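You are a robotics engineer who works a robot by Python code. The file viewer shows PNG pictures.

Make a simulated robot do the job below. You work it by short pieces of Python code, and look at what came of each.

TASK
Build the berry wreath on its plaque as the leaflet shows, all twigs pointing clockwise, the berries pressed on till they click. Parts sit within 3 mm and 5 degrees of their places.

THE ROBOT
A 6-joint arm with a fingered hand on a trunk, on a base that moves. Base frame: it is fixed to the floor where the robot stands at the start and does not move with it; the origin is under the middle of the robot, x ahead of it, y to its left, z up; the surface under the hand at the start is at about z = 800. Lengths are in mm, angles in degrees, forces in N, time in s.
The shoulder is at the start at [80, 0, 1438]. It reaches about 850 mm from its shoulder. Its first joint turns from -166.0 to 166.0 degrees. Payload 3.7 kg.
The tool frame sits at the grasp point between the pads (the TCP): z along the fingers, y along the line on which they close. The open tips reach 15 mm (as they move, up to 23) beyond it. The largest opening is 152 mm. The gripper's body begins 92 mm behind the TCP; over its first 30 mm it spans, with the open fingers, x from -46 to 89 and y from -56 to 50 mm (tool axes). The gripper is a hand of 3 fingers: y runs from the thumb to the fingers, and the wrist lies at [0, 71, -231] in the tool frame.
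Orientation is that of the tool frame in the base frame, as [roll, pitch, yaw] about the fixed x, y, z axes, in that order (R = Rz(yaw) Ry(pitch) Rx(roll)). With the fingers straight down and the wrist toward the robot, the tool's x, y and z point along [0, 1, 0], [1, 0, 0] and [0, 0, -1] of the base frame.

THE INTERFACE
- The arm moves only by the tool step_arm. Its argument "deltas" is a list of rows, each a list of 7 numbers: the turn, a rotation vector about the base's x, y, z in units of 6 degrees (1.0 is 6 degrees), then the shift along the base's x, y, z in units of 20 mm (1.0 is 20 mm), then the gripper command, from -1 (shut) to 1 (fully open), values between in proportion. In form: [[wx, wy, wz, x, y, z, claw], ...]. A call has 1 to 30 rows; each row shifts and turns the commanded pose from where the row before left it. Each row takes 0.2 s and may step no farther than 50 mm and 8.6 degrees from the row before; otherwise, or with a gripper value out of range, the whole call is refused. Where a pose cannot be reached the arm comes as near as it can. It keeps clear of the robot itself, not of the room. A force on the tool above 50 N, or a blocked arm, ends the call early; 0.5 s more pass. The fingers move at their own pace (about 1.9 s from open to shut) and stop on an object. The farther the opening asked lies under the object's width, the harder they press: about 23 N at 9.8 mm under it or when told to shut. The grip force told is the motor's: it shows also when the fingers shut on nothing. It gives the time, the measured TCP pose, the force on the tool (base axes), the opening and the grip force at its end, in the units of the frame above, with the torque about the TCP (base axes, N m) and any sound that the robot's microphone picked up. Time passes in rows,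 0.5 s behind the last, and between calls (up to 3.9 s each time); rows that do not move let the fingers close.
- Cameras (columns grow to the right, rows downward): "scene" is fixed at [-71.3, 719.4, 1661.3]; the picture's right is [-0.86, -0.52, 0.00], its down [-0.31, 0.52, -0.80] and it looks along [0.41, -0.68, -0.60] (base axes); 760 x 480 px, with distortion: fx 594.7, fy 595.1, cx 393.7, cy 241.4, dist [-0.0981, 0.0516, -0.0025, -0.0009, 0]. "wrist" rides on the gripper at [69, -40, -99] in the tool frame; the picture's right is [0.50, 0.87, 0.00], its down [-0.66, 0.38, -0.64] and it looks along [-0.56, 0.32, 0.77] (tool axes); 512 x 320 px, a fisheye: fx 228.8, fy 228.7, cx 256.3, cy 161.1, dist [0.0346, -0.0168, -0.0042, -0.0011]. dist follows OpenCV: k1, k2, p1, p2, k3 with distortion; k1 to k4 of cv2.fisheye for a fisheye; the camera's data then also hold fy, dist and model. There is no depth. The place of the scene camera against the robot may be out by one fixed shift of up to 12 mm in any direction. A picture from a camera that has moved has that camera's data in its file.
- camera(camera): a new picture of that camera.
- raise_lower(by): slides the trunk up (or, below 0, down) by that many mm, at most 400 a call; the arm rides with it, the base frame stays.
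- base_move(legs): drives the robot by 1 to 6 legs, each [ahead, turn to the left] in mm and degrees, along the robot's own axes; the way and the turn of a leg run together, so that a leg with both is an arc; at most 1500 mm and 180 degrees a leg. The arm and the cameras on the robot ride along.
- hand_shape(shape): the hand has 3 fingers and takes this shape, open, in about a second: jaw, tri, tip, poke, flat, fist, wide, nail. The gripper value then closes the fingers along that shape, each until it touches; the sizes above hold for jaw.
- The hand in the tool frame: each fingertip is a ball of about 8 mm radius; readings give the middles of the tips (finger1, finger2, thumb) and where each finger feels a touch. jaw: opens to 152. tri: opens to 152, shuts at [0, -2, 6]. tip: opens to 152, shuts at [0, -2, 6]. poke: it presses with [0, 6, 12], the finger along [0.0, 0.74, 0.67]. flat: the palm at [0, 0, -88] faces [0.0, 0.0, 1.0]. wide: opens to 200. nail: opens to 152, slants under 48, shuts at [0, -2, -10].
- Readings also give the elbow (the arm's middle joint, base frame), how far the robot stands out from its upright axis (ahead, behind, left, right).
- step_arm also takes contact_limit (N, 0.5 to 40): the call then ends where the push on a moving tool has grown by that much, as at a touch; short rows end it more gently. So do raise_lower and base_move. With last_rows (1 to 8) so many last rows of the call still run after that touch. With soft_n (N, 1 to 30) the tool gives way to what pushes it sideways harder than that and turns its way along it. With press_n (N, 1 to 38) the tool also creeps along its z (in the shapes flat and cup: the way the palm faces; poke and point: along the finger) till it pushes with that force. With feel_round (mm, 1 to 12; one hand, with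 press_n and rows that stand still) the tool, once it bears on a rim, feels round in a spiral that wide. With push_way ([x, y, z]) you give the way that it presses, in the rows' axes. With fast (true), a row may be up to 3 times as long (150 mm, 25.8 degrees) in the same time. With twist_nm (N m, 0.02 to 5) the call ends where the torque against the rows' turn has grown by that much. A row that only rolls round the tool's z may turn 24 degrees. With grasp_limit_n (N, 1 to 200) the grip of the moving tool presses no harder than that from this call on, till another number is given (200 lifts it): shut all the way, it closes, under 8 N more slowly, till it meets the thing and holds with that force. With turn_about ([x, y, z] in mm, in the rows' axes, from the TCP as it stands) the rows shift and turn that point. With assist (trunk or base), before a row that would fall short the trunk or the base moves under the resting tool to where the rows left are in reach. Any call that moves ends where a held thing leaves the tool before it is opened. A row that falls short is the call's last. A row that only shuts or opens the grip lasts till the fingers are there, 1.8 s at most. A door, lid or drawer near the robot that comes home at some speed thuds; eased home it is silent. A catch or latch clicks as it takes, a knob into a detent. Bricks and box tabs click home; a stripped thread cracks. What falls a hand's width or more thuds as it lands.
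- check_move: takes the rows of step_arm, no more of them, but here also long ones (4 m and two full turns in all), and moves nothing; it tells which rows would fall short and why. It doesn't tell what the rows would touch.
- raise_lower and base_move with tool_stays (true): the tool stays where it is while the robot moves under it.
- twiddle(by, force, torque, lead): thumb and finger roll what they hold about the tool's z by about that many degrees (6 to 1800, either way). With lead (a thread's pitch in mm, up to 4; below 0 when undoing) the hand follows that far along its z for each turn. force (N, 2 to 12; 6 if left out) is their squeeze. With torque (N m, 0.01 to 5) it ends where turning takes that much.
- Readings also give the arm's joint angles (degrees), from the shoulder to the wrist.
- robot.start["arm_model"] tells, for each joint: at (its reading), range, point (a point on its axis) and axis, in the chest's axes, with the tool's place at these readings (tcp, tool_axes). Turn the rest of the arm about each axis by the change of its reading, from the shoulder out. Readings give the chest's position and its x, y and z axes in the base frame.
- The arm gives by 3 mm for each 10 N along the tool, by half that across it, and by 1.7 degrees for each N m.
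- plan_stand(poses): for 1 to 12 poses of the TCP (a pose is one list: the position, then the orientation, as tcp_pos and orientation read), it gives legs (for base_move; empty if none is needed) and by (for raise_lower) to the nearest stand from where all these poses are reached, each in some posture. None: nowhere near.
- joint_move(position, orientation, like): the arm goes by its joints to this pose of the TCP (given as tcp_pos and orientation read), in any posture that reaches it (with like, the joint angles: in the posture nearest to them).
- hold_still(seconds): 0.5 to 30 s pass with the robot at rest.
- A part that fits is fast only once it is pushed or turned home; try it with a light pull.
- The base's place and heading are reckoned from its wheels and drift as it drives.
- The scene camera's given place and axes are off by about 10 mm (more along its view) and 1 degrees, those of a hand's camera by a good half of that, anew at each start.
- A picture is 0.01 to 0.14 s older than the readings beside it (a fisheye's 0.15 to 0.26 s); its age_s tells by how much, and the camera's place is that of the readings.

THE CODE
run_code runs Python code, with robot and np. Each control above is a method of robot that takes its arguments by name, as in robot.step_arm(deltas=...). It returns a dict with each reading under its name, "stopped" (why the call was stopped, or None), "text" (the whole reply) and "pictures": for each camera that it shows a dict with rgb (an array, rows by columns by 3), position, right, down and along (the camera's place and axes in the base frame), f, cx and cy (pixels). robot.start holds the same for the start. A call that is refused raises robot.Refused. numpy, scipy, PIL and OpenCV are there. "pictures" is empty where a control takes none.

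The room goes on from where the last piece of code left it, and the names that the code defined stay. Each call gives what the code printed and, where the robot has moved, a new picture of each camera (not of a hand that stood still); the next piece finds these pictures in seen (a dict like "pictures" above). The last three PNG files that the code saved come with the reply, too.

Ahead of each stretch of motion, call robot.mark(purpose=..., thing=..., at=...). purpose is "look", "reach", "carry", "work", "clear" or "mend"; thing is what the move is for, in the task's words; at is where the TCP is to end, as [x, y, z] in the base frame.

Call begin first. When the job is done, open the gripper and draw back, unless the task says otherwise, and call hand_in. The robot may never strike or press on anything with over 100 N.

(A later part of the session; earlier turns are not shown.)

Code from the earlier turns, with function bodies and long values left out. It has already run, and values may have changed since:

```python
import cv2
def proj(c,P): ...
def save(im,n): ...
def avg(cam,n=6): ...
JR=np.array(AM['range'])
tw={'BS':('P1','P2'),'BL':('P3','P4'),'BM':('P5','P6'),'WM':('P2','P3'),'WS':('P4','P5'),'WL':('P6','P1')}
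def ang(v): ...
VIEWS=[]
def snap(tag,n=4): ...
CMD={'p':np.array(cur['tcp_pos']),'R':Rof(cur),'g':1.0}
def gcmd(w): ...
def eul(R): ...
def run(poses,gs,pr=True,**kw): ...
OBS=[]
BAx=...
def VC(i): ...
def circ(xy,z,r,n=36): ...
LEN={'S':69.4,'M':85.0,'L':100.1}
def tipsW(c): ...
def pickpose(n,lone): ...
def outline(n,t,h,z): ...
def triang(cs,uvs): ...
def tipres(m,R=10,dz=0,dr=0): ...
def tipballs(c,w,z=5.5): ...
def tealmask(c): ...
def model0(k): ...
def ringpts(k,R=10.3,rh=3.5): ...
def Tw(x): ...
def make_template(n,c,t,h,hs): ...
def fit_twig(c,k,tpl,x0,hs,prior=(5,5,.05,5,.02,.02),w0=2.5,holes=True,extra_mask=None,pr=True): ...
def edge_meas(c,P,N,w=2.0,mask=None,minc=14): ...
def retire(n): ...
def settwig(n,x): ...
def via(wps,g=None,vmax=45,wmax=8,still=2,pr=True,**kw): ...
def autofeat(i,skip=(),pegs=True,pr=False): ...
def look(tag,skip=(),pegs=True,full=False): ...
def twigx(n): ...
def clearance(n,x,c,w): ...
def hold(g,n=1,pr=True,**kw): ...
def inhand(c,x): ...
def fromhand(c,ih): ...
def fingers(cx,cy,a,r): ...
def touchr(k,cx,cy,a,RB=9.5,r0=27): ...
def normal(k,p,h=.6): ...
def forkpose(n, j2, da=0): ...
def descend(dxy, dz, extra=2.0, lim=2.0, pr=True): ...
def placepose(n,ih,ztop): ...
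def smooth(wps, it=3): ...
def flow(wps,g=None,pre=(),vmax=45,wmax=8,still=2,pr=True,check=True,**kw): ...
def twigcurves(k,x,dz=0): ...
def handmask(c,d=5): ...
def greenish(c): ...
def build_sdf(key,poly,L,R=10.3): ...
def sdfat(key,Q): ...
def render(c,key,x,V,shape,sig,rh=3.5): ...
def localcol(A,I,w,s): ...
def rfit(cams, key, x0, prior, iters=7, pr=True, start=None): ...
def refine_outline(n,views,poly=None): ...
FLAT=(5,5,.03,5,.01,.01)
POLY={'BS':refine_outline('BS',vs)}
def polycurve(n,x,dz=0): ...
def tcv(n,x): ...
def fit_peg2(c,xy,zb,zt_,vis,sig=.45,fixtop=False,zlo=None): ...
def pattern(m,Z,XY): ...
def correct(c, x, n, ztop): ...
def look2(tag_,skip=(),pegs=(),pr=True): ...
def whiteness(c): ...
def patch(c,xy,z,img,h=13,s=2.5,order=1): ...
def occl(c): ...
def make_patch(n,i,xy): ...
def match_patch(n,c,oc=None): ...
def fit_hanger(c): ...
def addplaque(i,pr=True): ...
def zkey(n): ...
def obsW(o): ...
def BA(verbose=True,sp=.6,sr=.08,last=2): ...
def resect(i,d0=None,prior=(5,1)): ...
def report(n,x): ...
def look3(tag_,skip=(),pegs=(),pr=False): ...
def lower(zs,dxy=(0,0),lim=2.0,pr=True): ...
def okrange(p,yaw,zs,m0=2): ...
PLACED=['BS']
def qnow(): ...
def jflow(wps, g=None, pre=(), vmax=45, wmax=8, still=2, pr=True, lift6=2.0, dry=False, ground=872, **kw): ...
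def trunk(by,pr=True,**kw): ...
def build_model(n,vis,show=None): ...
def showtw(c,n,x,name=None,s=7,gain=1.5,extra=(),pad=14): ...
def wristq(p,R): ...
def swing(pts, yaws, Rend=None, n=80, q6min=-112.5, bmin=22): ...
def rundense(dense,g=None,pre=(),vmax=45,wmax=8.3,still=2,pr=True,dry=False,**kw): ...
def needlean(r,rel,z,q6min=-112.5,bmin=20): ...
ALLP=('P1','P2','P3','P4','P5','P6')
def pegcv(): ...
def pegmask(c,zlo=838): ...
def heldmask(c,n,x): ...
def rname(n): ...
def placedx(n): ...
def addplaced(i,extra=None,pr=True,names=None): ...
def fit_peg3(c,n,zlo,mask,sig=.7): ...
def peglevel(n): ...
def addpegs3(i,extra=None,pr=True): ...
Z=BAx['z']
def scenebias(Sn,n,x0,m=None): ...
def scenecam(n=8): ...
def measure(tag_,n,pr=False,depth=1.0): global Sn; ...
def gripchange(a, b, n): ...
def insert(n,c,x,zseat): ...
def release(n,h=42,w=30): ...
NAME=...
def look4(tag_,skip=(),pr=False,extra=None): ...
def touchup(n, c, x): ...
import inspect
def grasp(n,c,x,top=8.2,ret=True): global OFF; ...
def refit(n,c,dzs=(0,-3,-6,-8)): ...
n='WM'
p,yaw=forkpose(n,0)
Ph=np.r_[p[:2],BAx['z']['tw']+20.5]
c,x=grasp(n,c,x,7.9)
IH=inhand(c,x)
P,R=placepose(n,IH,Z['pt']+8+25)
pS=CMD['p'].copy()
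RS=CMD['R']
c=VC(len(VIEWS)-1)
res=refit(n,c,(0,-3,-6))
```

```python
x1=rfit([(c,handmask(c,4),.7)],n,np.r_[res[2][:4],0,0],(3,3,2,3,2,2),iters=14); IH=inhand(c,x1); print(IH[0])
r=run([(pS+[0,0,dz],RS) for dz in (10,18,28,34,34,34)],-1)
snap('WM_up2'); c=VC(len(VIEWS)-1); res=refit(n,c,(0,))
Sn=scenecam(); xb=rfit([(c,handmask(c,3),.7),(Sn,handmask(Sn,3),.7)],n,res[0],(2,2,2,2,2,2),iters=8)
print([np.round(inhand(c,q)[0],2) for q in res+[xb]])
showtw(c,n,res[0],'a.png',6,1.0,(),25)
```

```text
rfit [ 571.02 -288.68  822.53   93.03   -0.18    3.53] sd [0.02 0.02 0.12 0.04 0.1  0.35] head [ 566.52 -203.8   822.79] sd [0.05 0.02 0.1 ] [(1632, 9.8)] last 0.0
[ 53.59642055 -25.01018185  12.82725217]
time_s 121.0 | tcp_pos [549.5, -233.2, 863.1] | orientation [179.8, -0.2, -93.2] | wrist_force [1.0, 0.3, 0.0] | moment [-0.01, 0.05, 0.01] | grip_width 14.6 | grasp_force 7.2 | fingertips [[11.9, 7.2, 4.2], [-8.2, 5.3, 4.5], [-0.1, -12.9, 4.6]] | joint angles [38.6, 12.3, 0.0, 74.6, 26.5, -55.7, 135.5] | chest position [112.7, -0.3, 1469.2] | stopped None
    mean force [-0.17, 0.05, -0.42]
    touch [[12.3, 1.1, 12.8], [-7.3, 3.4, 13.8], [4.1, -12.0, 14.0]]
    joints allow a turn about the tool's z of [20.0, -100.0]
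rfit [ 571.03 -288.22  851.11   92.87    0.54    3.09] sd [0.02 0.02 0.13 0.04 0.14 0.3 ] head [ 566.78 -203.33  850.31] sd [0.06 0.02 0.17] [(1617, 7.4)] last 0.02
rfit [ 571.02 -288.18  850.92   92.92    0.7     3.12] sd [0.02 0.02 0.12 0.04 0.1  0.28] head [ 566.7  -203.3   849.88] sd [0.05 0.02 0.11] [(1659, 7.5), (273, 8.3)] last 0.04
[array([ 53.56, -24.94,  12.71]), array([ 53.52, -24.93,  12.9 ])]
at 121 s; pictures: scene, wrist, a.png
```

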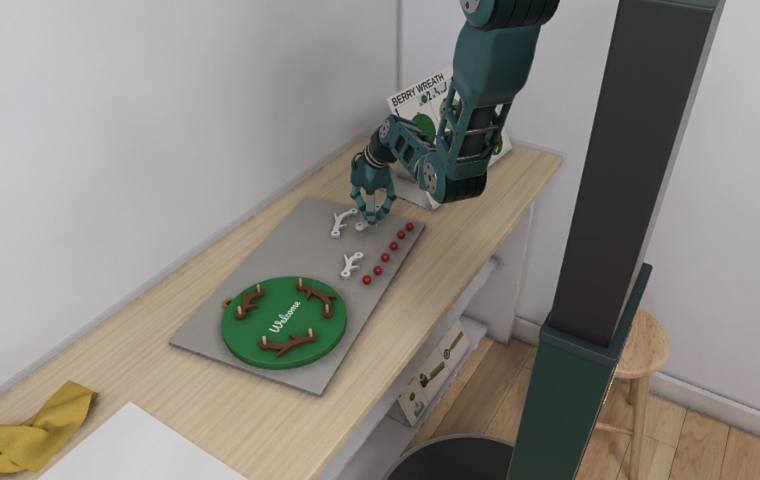

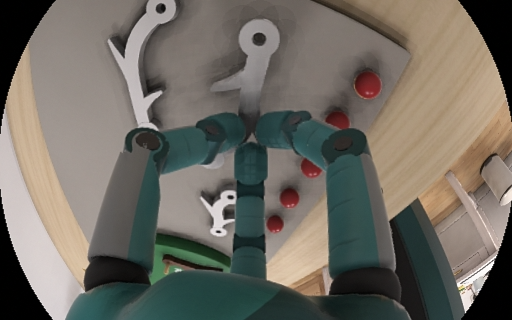

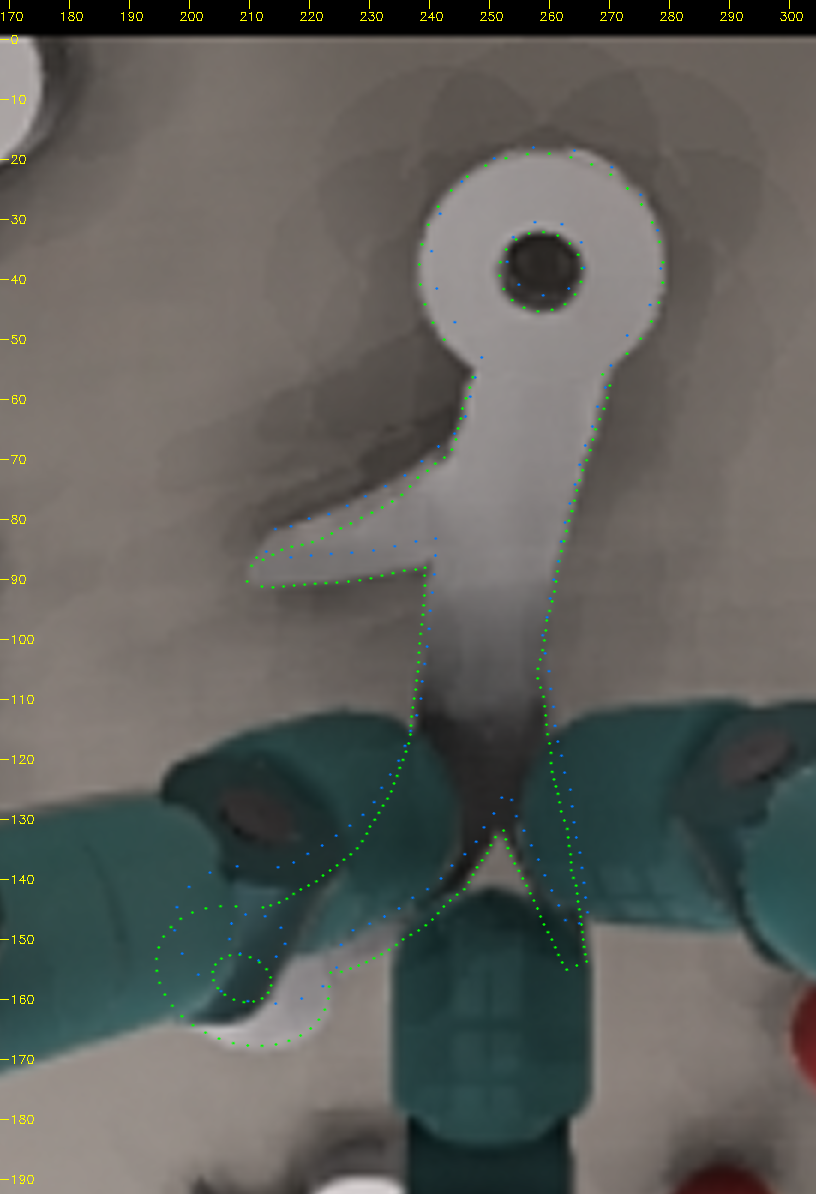

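```python
IH=inhand(c,.5*res[0]+.5*xb)
P,R=placepose(n,IH,Z['pt']+8+24); print(P,eul(R)); yE=ang(R[:,0])
pS=CMD['p'].copy()
dense=swing([pS,(560,-200,895),(590,-80,905),P],[-93.2,-70,0,yE],R)
ps=rundense(dense,dry=True,still=3)
```

```text
[594.22189346  33.63303714 901.15574839] [-177.2    0.8   39.1]
max lean 3.5 ends [0.  0.  3.5 5. ]
rows 21 min z 869.4 camera x 688
[ 552. -227.  869.] [-179.8    0.   -88.8] [ 39.  12.   0.  76.  29. -59. 132.] 0.0
[ 559. -201.  881.] [-179.4    0.2  -72.8] [ 37.  13.   0.  78.  35. -68. 119.] 0.0
[ 565. -174.  889.] [-179.1    0.3  -56.8] [ 35.  14.   0.  78.  39. -77. 108.] 0.0
[ 571. -145.  894.] [-178.7    0.4  -40.9] [ 32.  15.   0.  76.  41. -86.  98.] 0.0
[ 577. -114.  897.] [-178.5    0.4  -24.9] [ 28.  18.   0.  74.  42. -93.  89.] 0.0
[583. -82. 900.] [-178.2    0.5   -8.9] [  23.   20.    0.   71.   41. -100.   80.] 0.0
[587. -47. 901.] [-177.9    0.6    7.1] [  17.   23.    0.   66.   39. -106.   71.] 0.0
[592.  -9. 902.] [-177.7    0.3   23.1] [  11.   26.    0.   62.   36. -110.   62.] 0.0
[594.  30. 901.] [-179.1   -2.    37.7] [   4.   26.    0.   61.   33. -113.   53.] 0.0
[594.  34. 901.] [-177.2    0.8   39.1] [   4.   30.    0.   54.   32. -113.   53.] 0.0
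[594.  34. 901.] [-177.2    0.8   39.1] [   4.   30.    0.   54.   32. -113.   53.] 0.0
every row is in reach
fingertips at the last pose, as now bent (base frame): [[606.0, 35.0, 895.0], [589.0, 24.0, 894.0], [585.0, 44.0, 895.0]]
at 121 s; pictures: scene, wrist
```

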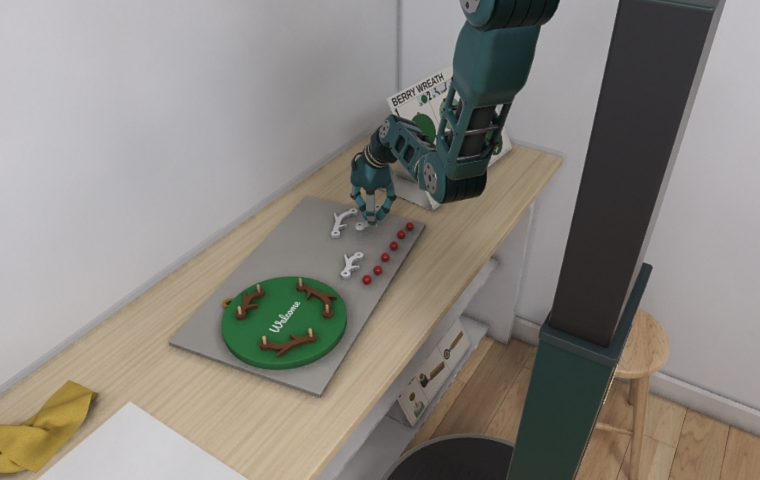

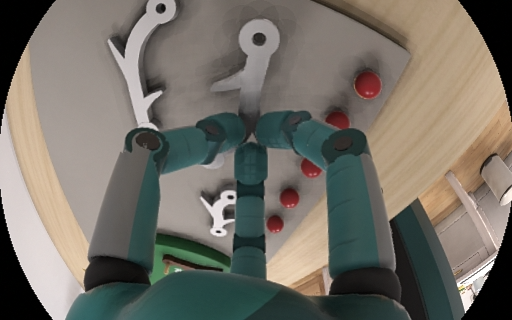

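```python
print(JR)
for h in (24,16,12,4,0,-18):
    P,R=placepose(n,IH,Z['pt']+8+h); print(h,np.round(P),np.round(wristq(P,R),1))
P,R=placepose(n,IH,Z['pt']+8+13)
dense=swing([pS,(560,-200,893),(590,-80,900),P],[-93.2,-70,0,yE],R,q6min=-114)
ps=rundense(dense,dry=True,still=3)
# least height of the held twig over the peg tops along the way
def twigclear(ps,n):
    m=99
    for p,Rr in ps:
        o=p+Rr@IH[0]; Q=o+np.c_[POLY[n],np.full(len(POLY[n]),-8)]@(Rr@IH[1]).T
        for k in ALLP:
            d=np.linalg.norm(Q[:,:2]-BAx['xy'][k],axis=1)
            if d.min()<18: m=min(m,Q[d<18,2].min()-Z['pt'])
    return m
print(twigclear(dense,n))
```

```text
[[-164.  164.]
 [ -66.  124.]
 [   0.    0.]
 [   2.  147.]
 [-164.  164.]
 [-115.   55.]
 [-172.  172.]]
24 [594.  34. 901.] [  40.8 -112.9 1190.1]
16 [594.  34. 893.] [  38.1 -111.  1191.9]
12 [594.  34. 889.] [  36.6 -110.  1193. ]
4 [594.  34. 881.] [  33.5 -108.  1195.6]
0 [594.  34. 877.] [  31.8 -106.9 1197.2]
-18 [594.  34. 859.] [  22.4 -101.1 1207.3]
max lean 0.0 ends [0. 0. 0. 0.]
rows 20 min z 869.2 camera x 688
[ 553. -227.  869.] [-179.8    0.   -88.7] [ 39.  12.   0.  76.  29. -59. 131.] 0.0
[ 559. -200.  880.] [-179.4    0.2  -72.1] [ 37.  13.   0.  77.  35. -68. 118.] 0.0
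[ 566. -172.  887.] [-179.     0.3  -55.6] [ 35.  14.   0.  77.  39. -77. 107.] 0.0
[ 572. -141.  891.] [-178.7    0.4  -39. ] [ 31.  16.   0.  75.  41. -86.  97.] 0.0
[ 578. -110.  893.] [-178.4    0.5  -22.5] [ 27.  18.   0.  72.  41. -93.  87.] 0.0
[584. -76. 894.] [-178.1    0.5   -6. ] [  22.   21.    0.   68.   41. -100.   78.] 0.0
[588. -39. 894.] [-177.8    0.6   10.6] [  16.   24.    0.   63.   38. -105.   68.] 0.0
[592.   1. 893.] [-177.5    0.7   27.1] [   9.   27.    0.   57.   35. -109.   58.] 0.0
[594.  34. 890.] [-177.2    0.8   39.1] [   4.   30.    0.   51.   32. -110.   51.] 0.0
[594.  34. 890.] [-177.2    0.8   39.1] [   4.   30.    0.   51.   32. -110.   51.] 0.0
every row is in reach
fingertips at the last pose, as now bent (base frame): [[606.0, 35.0, 884.0], [589.0, 24.0, 883.0], [584.0, 44.0, 884.0]]
13.0
at 121 s; pictures: scene, wrist
```

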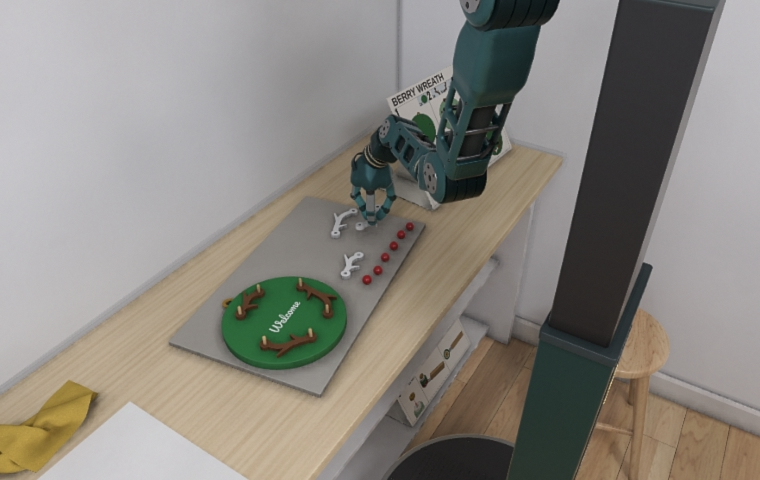

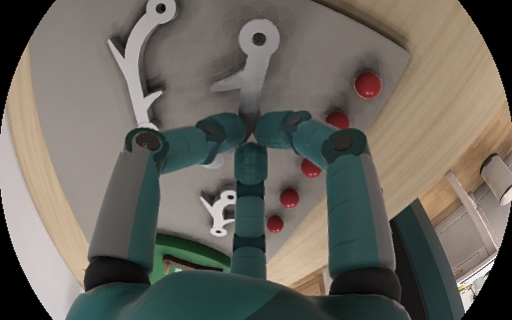

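```python
def measure(tag_,n,pr=False,depth=1.0):
    global Sn
    snap(tag_); i=len(VIEWS)-1; c=VC(i); x0=fromhand(c,IH); hm=heldmask(c,n,x0)
    autofeat(i,(n,),False,pr); addplaque(i,pr); addplaced(i,hm,pr); addpegs3(i,hm,pr)
    if any(o[0]==i for o in OBS): BAx['d'][i]=resect(i,prior=(.7,.08))
    c=VC(i); print('tcpE',np.round(c['tcpE'],2),eul(c['RtE']),'cmd',np.round(CMD['p'],2),eul(CMD['R']),'off',np.round(c['tcpE']-CMD['p'],2))
    Sn=scenecam(); x0=fromhand(c,IH); print('by grip:',end=' '); report(n,x0)
    xa=rfit([(c,handmask(c,3),.7)],n,x0,(2,2,depth,2,2,2),iters=7); report(n,xa)
    xb=rfit([(c,handmask(c,3),.7),(Sn,handmask(Sn,3),.7)],n,x0,(2,2,depth,2,2,2),iters=8); report(n,xb)
    showtw(c,n,xb,'a.png',6,1.0,pegcv(),25); showtw(Sn,n,xb,'b.png',14,1.0,pegcv(),16)
    return c,x0,xa,xb
r=rundense(dense,still=3)
c,x0,xa,xb=measure('WM_over',n,True)
```

```text
rows 20 min z 869.2 camera x 688
time_s 125.1 | tcp_pos [592.0, 32.9, 888.7] | orientation [-177.4, 0.6, 38.8] | wrist_force [0.3, -1.3, 0.5] | moment [0.02, -0.02, 0.02] | grip_width 15.5 | grasp_force 4.8 | fingertips [[11.9, 7.2, 4.2], [-9.6, 5.5, 3.1], [-0.1, -12.9, 4.6]] | joint angles [3.5, 29.6, 0.0, 51.8, 31.7, -110.3, 51.2] | chest position [112.7, -0.4, 1469.2] | stopped None
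    mean force [-0.19, 0.41, -0.35]
    touch [[12.4, 2.6, 13.4], [-7.3, 2.8, 12.9], [3.9, -13.0, 14.0]]
    joints allow a turn about the tool's z of [120.0, -230.0]
features ['b1', 'b2']
55 [('H1', [0.58, -0.84], 0.1), ('H2', [0.43, -0.31], 0.08), ('H3', [0.47, -0.6], 0.07)]
  placed BM [-0.77 -0.47  0.01  0.13] 0.64
  peg P5 [ 0.55 -0.97] 2.97 133 [0.7  0.32 0.17]
resect [ 0.26  0.57  0.02 -0.01 -0.05 -0.02] b1(0.5,-0.0) b2(0.3,-0.1) H1(-0.2,0.2) H2(-0.0,0.1) H3(-0.1,0.1) R1BMt(0.2,-0.1) R1BMh(0.5,-0.2) P5(-0.7,0.2) P5T(-0.7,0.2)
tcpE [592.31  33.15 889.71] [-177.5    0.6   38.8] cmd [594.22  33.63 890.16] [-177.2    0.8   39.1] off [-1.91 -0.48 -0.45]
by grip: hole mouths minus pegs: tail [-1.54 -0.64] head [-1.83 -0.34] over peg tops [12.61 12.37]
rfit [ 617.93   86.82  875.72 -135.01   -1.87    2.02] sd [0.01 0.02 0.09 0.03 0.09 0.18] head [557.85  26.76 878.5 ] sd [0.03 0.03 0.11] [(1623, 12.1)] last 0.02
hole mouths minus pegs: tail [-1.59 -0.68] head [-1.75 -0.44] over peg tops [10.89 13.67]
rfit [ 617.9    86.8   875.57 -134.94   -1.78    1.85] sd [0.01 0.01 0.04 0.03 0.05 0.17] head [557.89  26.67 878.21] sd [0.03 0.03 0.08] [(1632, 12.3), (531, 9.5)] last 0.04
hole mouths minus pegs: tail [-1.62 -0.67] head [-1.72 -0.51] over peg tops [10.74 13.37]
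at 125 s; pictures: scene, wrist, a.png, b.png
```

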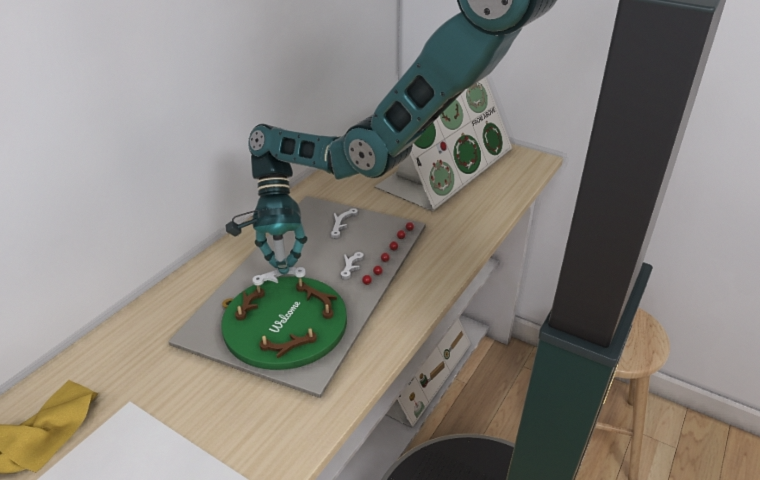

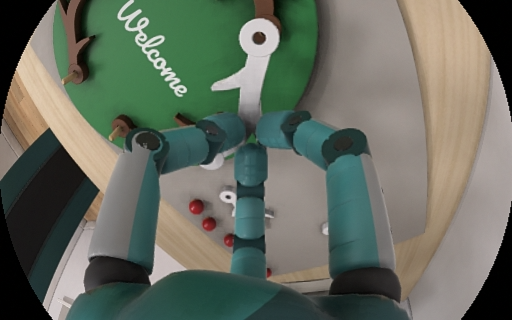

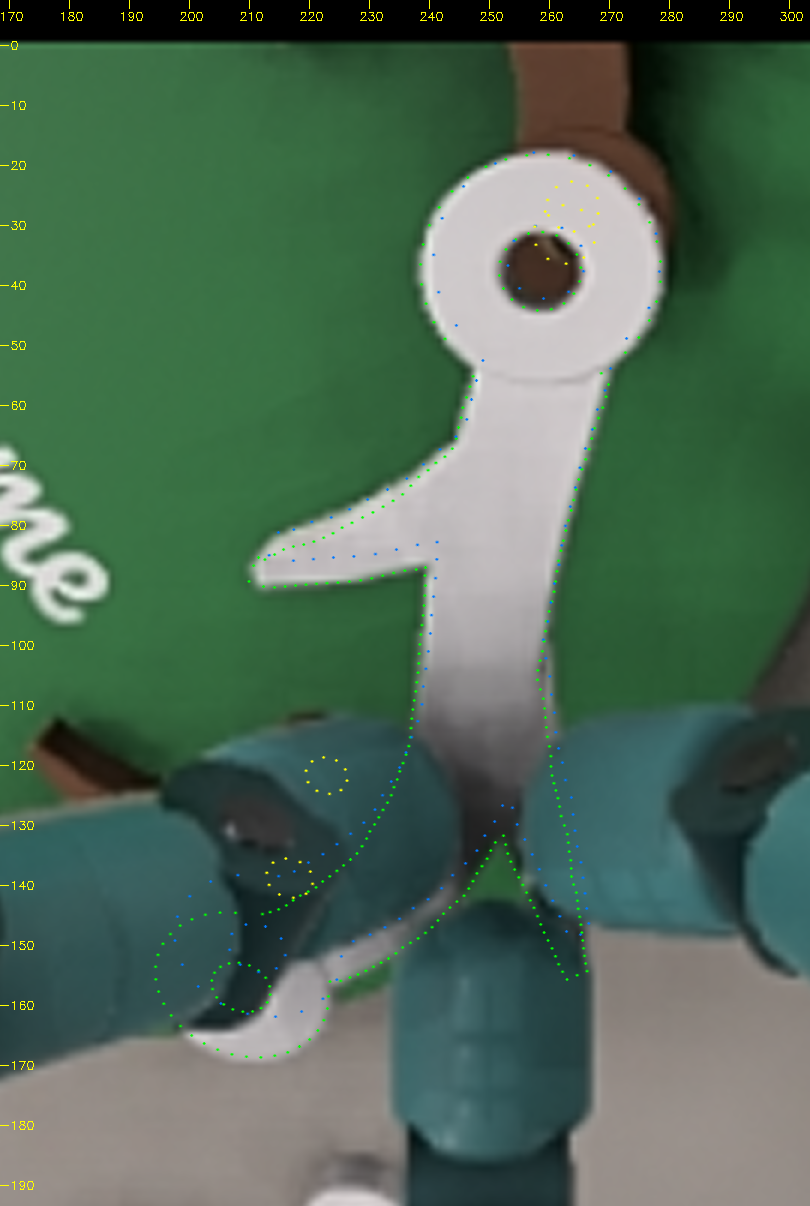

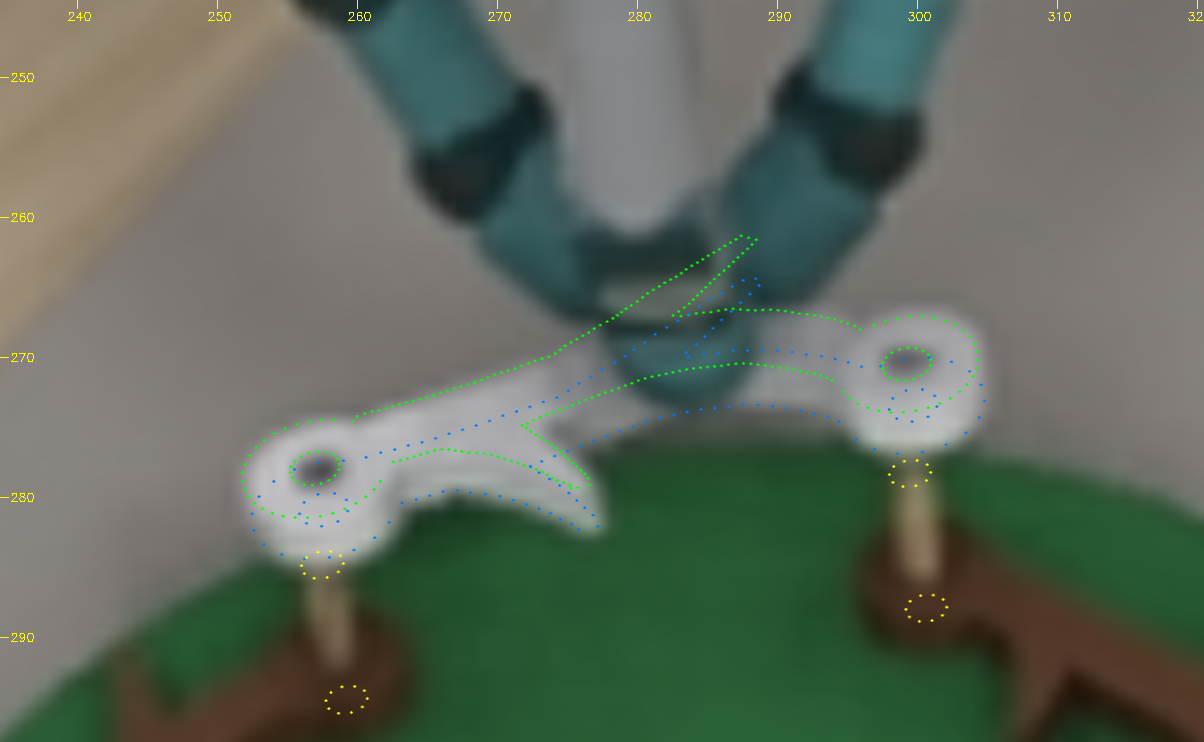

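```python
def holezoom(c,n,x,end,name='c.png',s=30,half=14):
    o,R=Tw(x); hd=o+R[:,0]*LEN[n[1]]*end; k=tw[n][end]
    ring=lambda dz:hd+np.c_[3.5*np.cos(np.linspace(0,6.28,36)),3.5*np.sin(np.linspace(0,6.28,36)),np.full(36,dz)]@R.T
    cv=[circ(BAx['xy'][k],Z['pt']-.7,3),circ(BAx['xy'][k],Z['pt'],2.3),ring(-8),ring(0)]
    I=np.clip((avg('wrist',12)['rgb']/255.)**.6*255*1.2,0,255); u=np.round(proj(c,hd)[0]).astype(int); x0_,y0_=max(0,u[0]-half),max(0,u[1]-half)
    im=cv2.resize(np.uint8(I[y0_:u[1]+half,x0_:u[0]+half]),None,fx=s,fy=s,interpolation=cv2.INTER_CUBIC)
    for P_,col in zip(cv,[(255,255,0),(255,128,0),(0,128,255),(0,255,0)]):
        for q in proj(c,P_): cv2.circle(im,(int((q[0]-x0_+.5)*s),int((q[1]-y0_+.5)*s)),3,col,-1)
    save(im,name)
xm=.3*xa+.7*xb; IH=inhand(c,xm)
P,R=correct(c,xm,n,Z['pt']+8+2.8); print(P-CMD['p'],eul(R))
robot.mark(purpose='carry',thing=NAME[n],at=list(np.round(P)))
r=via([(P,R)],vmax=5,wmax=1.5,still=3)
c,x0,xa,xb=measure('WM_near',n); holezoom(c,n,xb,0)
```

```text
[  1.74247083  -0.33553814 -10.40993368] [-175.1   -0.8   39.2]
time_s 126.6 | tcp_pos [593.6, 32.2, 878.0] | orientation [-175.7, -0.7, 39.2] | wrist_force [-0.2, -0.4, -0.3] | moment [-0.02, 0.04, 0.01] | grip_width 15.5 | grasp_force 5.2 | fingertips [[11.9, 7.2, 4.2], [-9.6, 5.5, 3.1], [-0.1, -12.9, 4.6]] | joint angles [4.7, 31.9, 0.0, 44.5, 32.3, -107.3, 46.8] | chest position [112.7, -0.2, 1469.2] | stopped None
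    mean force [0.16, -0.13, -0.35]
    touch [[11.9, 2.4, 12.8], [-7.2, 2.6, 12.7], [3.9, -13.4, 14.4]]
    joints allow a turn about the tool's z of [120.0, -220.0]
resect [ 1.21 -0.26  0.28  0.07 -0.05 -0.03] b1(0.4,-0.1) b2(0.4,-0.2) H1(-0.2,0.1) H2(0.1,0.2) H3(-0.0,0.1) R1BMt(0.1,-0.1) R1BMh(0.1,0.0) P5(-2.0,0.4) P5T(-1.9,0.4)
tcpE [594.92  32.34 878.67] [-175.7   -0.7   39.2] cmd [595.96  33.3  879.75] [-175.1   -0.8   39.2] off [-1.05 -0.96 -1.08]
by grip: hole mouths minus pegs: tail [ 0.65 -0.51] head [ 0.88 -0.73] over peg tops [1.81 2.22]
rfit [ 620.21   86.69  866.61 -134.61   -0.64    0.68] sd [0.01 0.01 0.09 0.03 0.07 0.2 ] head [560.52  26.19 867.56] sd [0.03 0.03 0.08] [(1612, 14.1)] last 0.02
hole mouths minus pegs: tail [ 0.68 -0.55] head [ 0.91 -0.76] over peg tops [1.77 2.72]
rfit [ 620.15   86.64  866.07 -134.55   -0.85    0.45] sd [0.01 0.01 0.06 0.03 0.06 0.18] head [560.53  26.07 867.33] sd [0.03 0.03 0.07] [(1606, 14.3), (526, 9.2)] last 0.03
hole mouths minus pegs: tail [ 0.58 -0.6 ] head [ 0.87 -0.87] over peg tops [1.23 2.49]
at 127 s; pictures: scene, wrist, a.png, b.png, c.png
```

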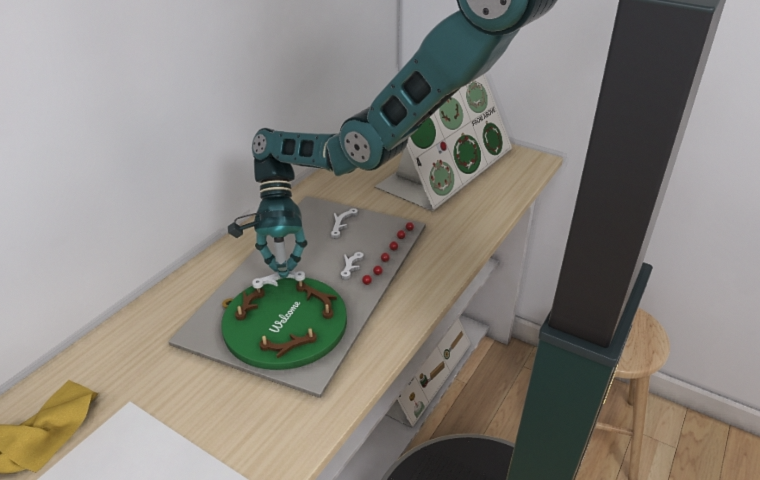

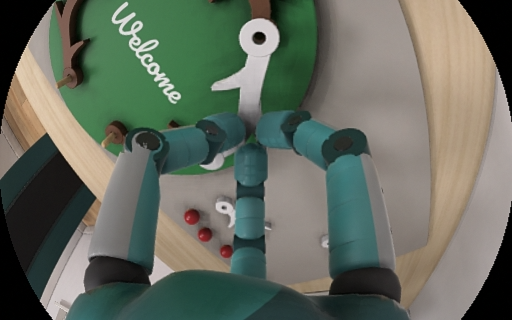

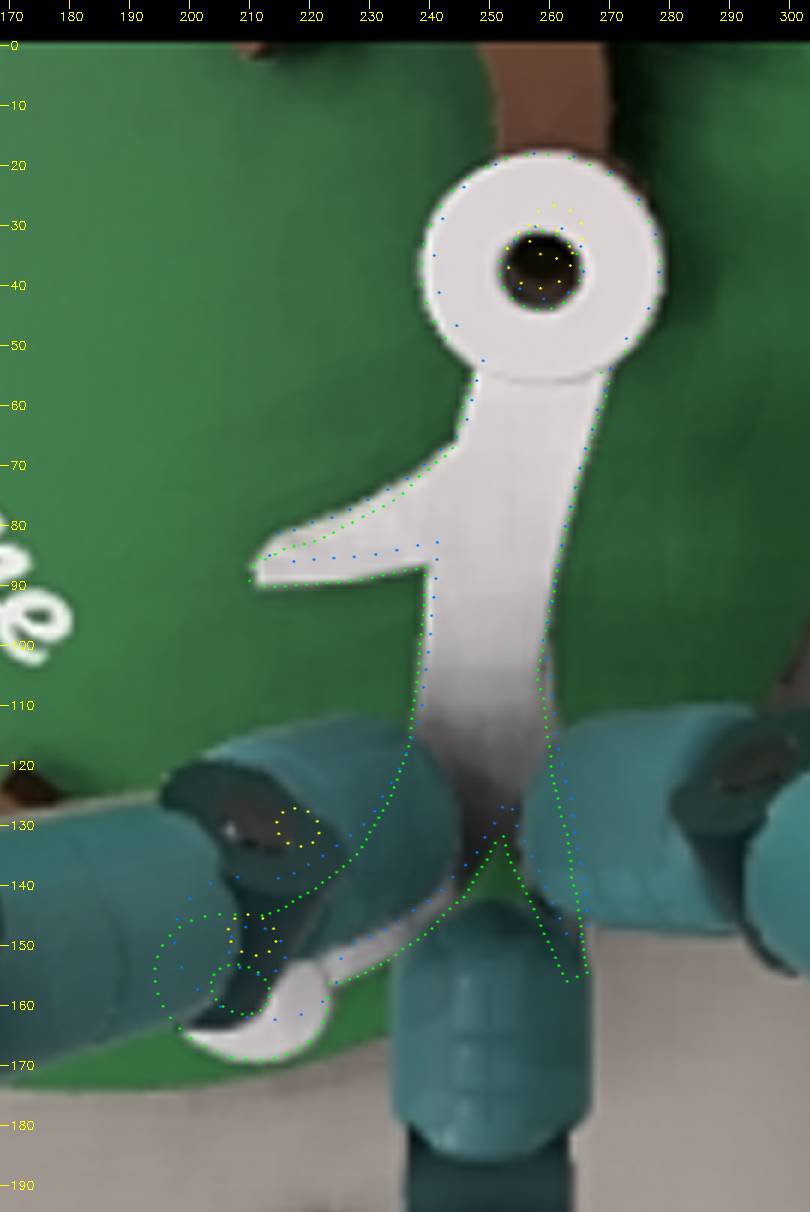

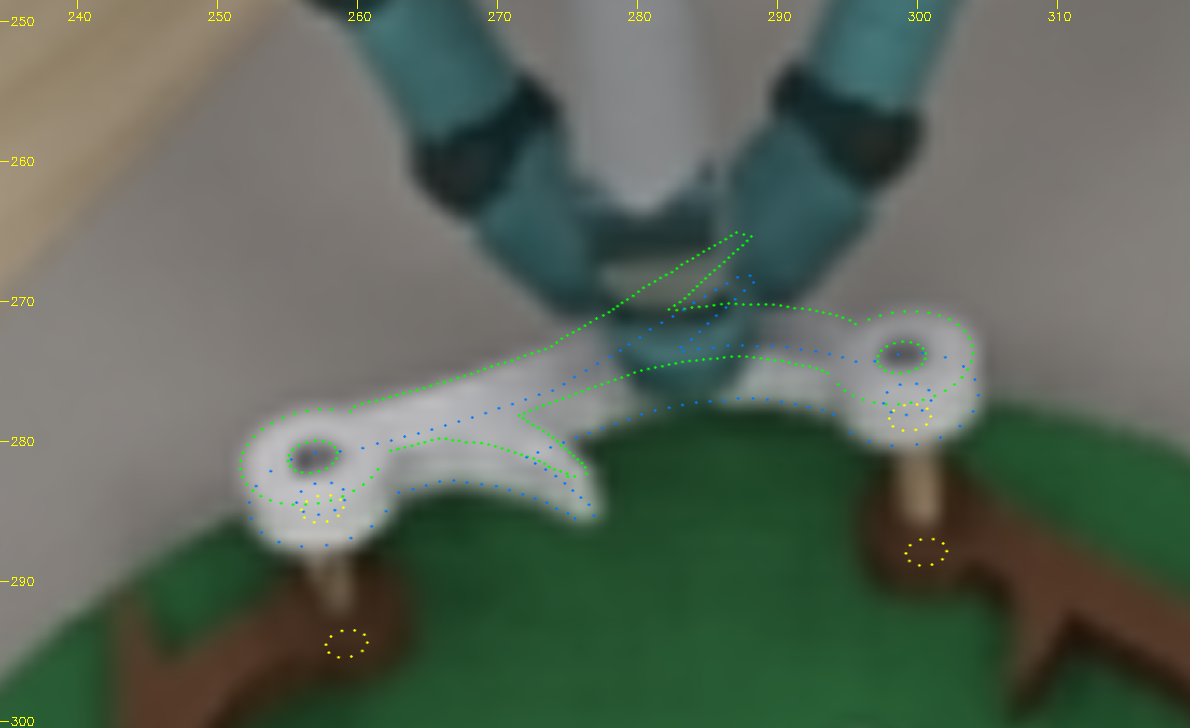

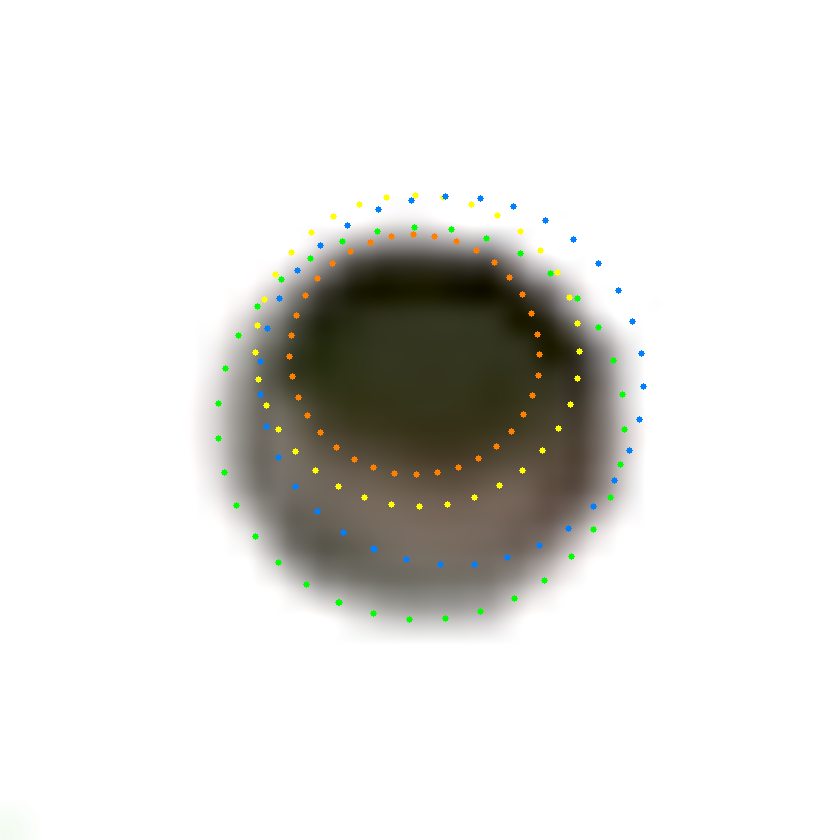

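```python
Z['l2']=Z['l1']+8.1
def seatcheck(n):
    global Sn
    snap(n+'_seat'); c=VC(len(VIEWS)-1); Sn=scenecam(); x0=fromhand(c,IH)
    xs=rfit([(c,np.maximum(handmask(c,3),pegmask(c,x0[2])),.7),(Sn,np.maximum(handmask(Sn,3),pegmask(Sn,x0[2])),.7)],n,x0,(2,2,2,2,2,2),iters=8); report(n,xs)
    showtw(Sn,n,xs,'b.png',14,1.0,pegcv(),16); showtw(c,n,xs,'c.png',6,1.0,pegcv(),16)
    return c,xs
xm=.4*xa+.6*xb; IH=inhand(c,xm)
robot.mark(purpose='carry',thing=NAME[n],at=list(np.round(CMD['p']-[0,0,20])))
ok=insert(n,c,xm,Z['l2'])
print(ok)
c,xs=seatcheck(n)
```

```text
time_s 128.9 | tcp_pos [593.4, 34.0, 869.6] | orientation [-175.7, -0.7, 39.2] | wrist_force [0.5, 0.2, -0.2] | moment [-0.02, 0.01, 0.02] | grip_width 15.5 | grasp_force 4.8 | fingertips [[11.9, 7.2, 4.2], [-9.6, 5.5, 3.1], [-0.1, -12.9, 4.6]] | joint angles [4.6, 33.0, 0.0, 40.4, 31.9, -104.7, 45.3] | chest position [112.7, -0.2, 1469.2] | stopped None
    touch [[11.7, 1.9, 13.4], [-6.5, 3.1, 13.1], [3.8, -12.8, 14.0]]
    joints allow a turn about the tool's z of [120.0, -40.0]
grip change px 0.16
time_s 130.4 | tcp_pos [593.9, 33.9, 859.1] | orientation [-175.7, -0.7, 39.2] | wrist_force [0.6, -0.1, 1.1] | moment [0.0, 0.0, -0.01] | grip_width 15.2 | grasp_force 5.7 | fingertips [[11.9, 7.2, 4.2], [-9.6, 5.5, 3.1], [-0.1, -12.9, 4.6]] | joint angles [4.6, 34.9, 0.0, 34.3, 31.4, -101.1, 43.0] | chest position [112.6, -0.3, 1469.2] | stopped stopped in row 5: the force on the tool changed by as much as was asked; the commanded pose now lies on the row's line, as far along as the tool got
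    touch [[12.2, 1.4, 13.0], [-7.6, 3.9, 12.8], [3.0, -13.8, 13.0]]
    joints allow a turn about the tool's z of [120.0, -20.0]
    stopped in row 5 the force on the tool changed by as much as was asked; the commanded pose now lies on the row's line, as far along as the tool got
True
rfit [ 618.85   87.92  849.18 -134.5     0.6    -0.14] sd [0.02 0.02 0.07 0.03 0.09 0.2 ] head [559.27  27.3  848.29] sd [0.03 0.03 0.12] [(1377, 14.4), (389, 13.5)] last 0.08
hole mouths minus pegs: tail [-0.64  0.88] head [-0.3   0.56] over peg tops [-15.66 -16.56]
at 130 s; pictures: scene, wrist, a.png, b.png, c.png
```

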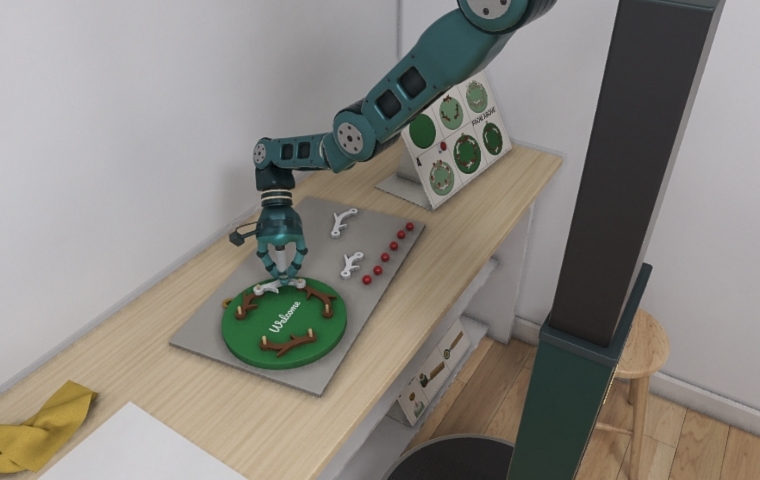

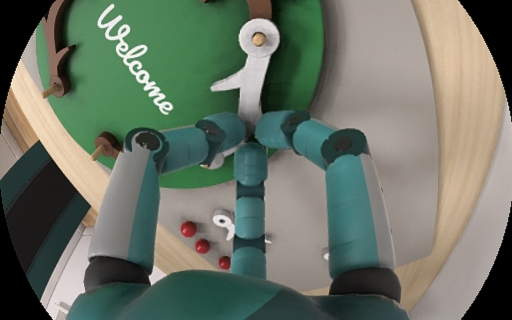

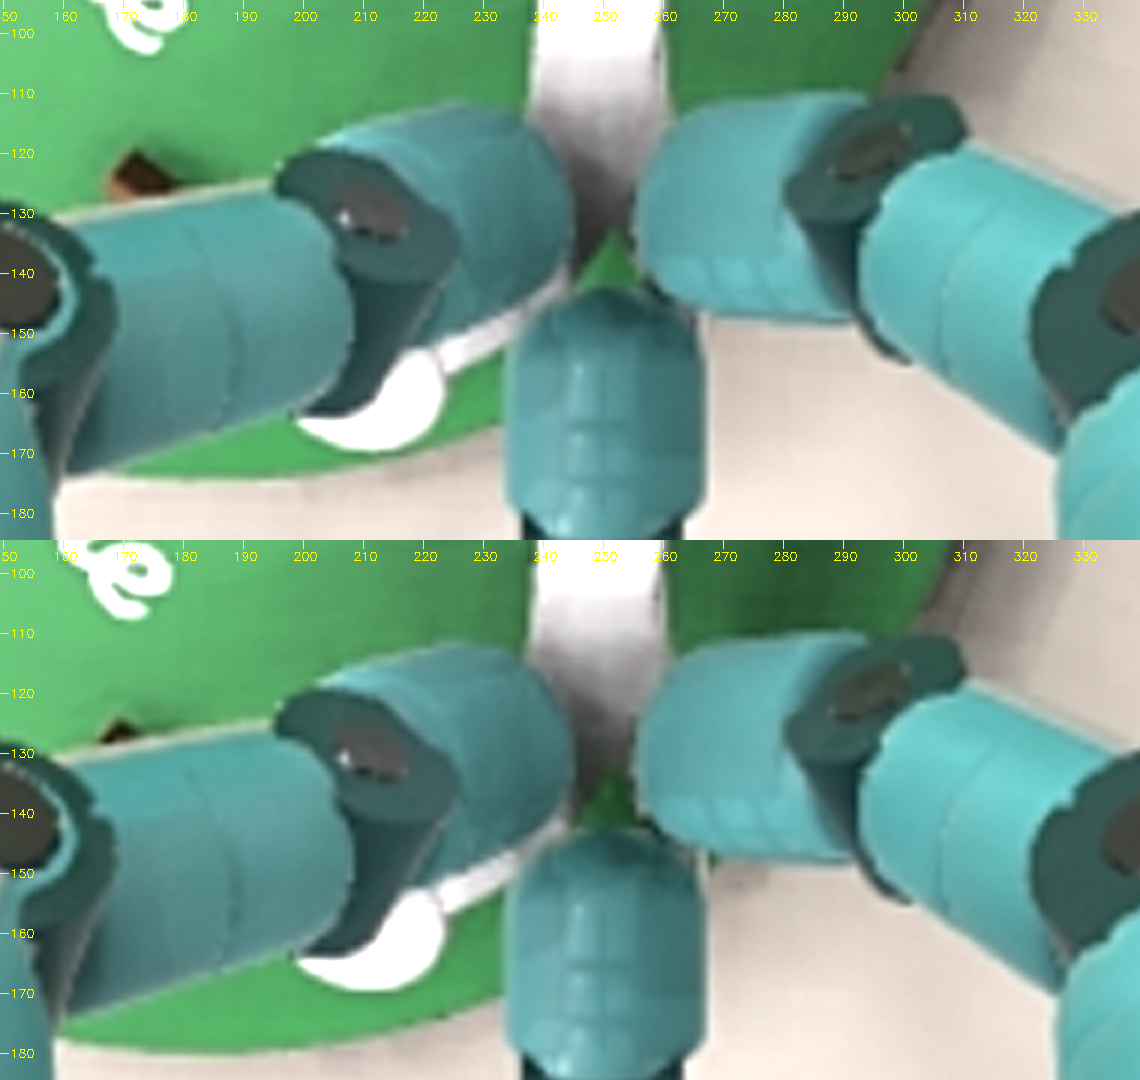

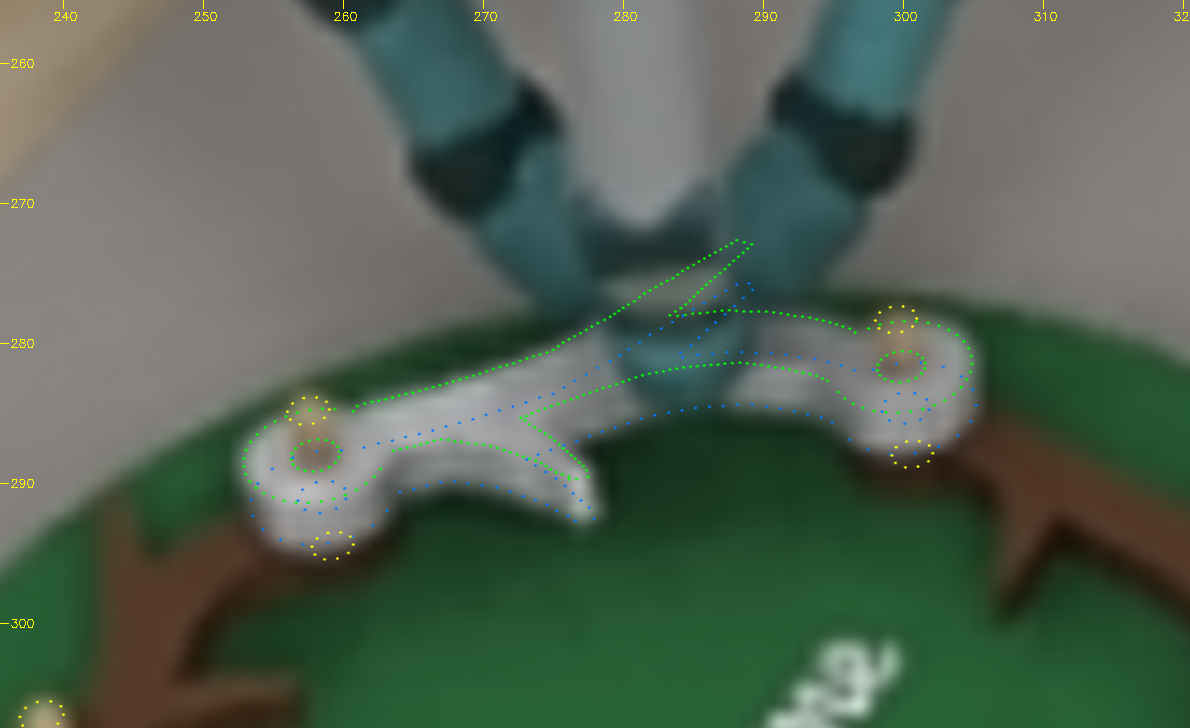

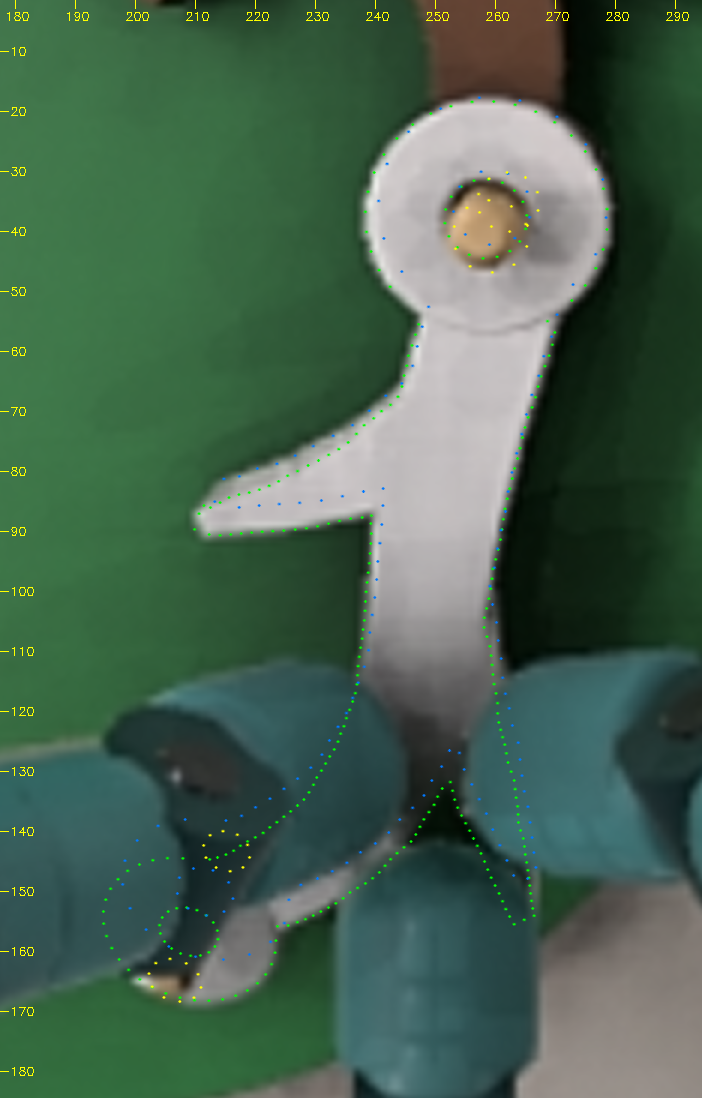

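```python
def release(n,h=34,w=30,still=2):
    p0=CMD['p'].copy(); R=CMD['R']
    robot.mark(purpose='clear',thing=NAME[n],at=list(np.round(p0+[0,0,h])))
    r=run([(p0+[0,0,dz],R) for dz in (0,.7,2,9,22,h)+(h,)*still],gcmd(w))
    if n[0] in 'BW':
        for e in 'th': BAx['xy'].pop(n+e,None)
        PLACED.append(n)
    return r
r=release(n,h=31)
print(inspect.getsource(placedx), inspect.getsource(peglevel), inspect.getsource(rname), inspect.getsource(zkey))
snap('WM_done'); i=len(VIEWS)-1; autofeat(i,(),False); addplaque(i,False); addplaced(i,None,True,['BS','BL','BM']); BAx['d'][i]=resect(i,prior=(.7,.08)); c=VC(i); Sn=scenecam()
x0=xs.copy(); xs2=rfit([(c,np.maximum(handmask(c,3),pegmask(c,x0[2])),.7),(Sn,np.maximum(handmask(Sn,3),pegmask(Sn,x0[2])),.7)],n,x0,(2,2,2,2,2,2),iters=8); report(n,xs2)
showtw(Sn,n,xs2,'b.png',14,1.0,pegcv(),16); showtw(c,n,xs2,'c.png',7,1.0,pegcv(),16)
```

```text
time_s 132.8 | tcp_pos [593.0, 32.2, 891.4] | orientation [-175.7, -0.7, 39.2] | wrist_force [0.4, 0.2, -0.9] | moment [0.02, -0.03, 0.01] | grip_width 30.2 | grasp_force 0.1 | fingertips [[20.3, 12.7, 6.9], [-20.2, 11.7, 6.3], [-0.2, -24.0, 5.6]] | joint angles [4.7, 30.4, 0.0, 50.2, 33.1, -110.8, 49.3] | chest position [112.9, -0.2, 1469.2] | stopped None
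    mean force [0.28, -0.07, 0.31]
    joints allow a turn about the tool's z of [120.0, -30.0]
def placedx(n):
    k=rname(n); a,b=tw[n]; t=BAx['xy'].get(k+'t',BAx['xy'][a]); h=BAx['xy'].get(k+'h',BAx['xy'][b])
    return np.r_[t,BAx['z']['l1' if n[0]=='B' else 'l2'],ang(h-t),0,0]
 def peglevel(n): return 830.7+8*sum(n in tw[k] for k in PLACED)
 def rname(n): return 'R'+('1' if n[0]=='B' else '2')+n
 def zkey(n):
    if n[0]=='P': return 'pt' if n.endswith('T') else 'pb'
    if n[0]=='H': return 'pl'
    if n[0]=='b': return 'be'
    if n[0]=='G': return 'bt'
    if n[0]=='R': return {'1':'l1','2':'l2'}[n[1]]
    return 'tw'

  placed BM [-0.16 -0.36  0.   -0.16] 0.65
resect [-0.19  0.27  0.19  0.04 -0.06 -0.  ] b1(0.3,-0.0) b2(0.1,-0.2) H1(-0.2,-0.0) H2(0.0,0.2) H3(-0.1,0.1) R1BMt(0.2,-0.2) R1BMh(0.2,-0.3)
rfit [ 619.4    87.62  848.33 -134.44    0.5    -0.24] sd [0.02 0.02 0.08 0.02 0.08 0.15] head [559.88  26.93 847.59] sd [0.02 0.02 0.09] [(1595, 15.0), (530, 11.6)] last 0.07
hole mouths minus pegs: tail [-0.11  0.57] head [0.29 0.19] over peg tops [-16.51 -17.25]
at 133 s; pictures: scene, wrist, b.png, c.png
```

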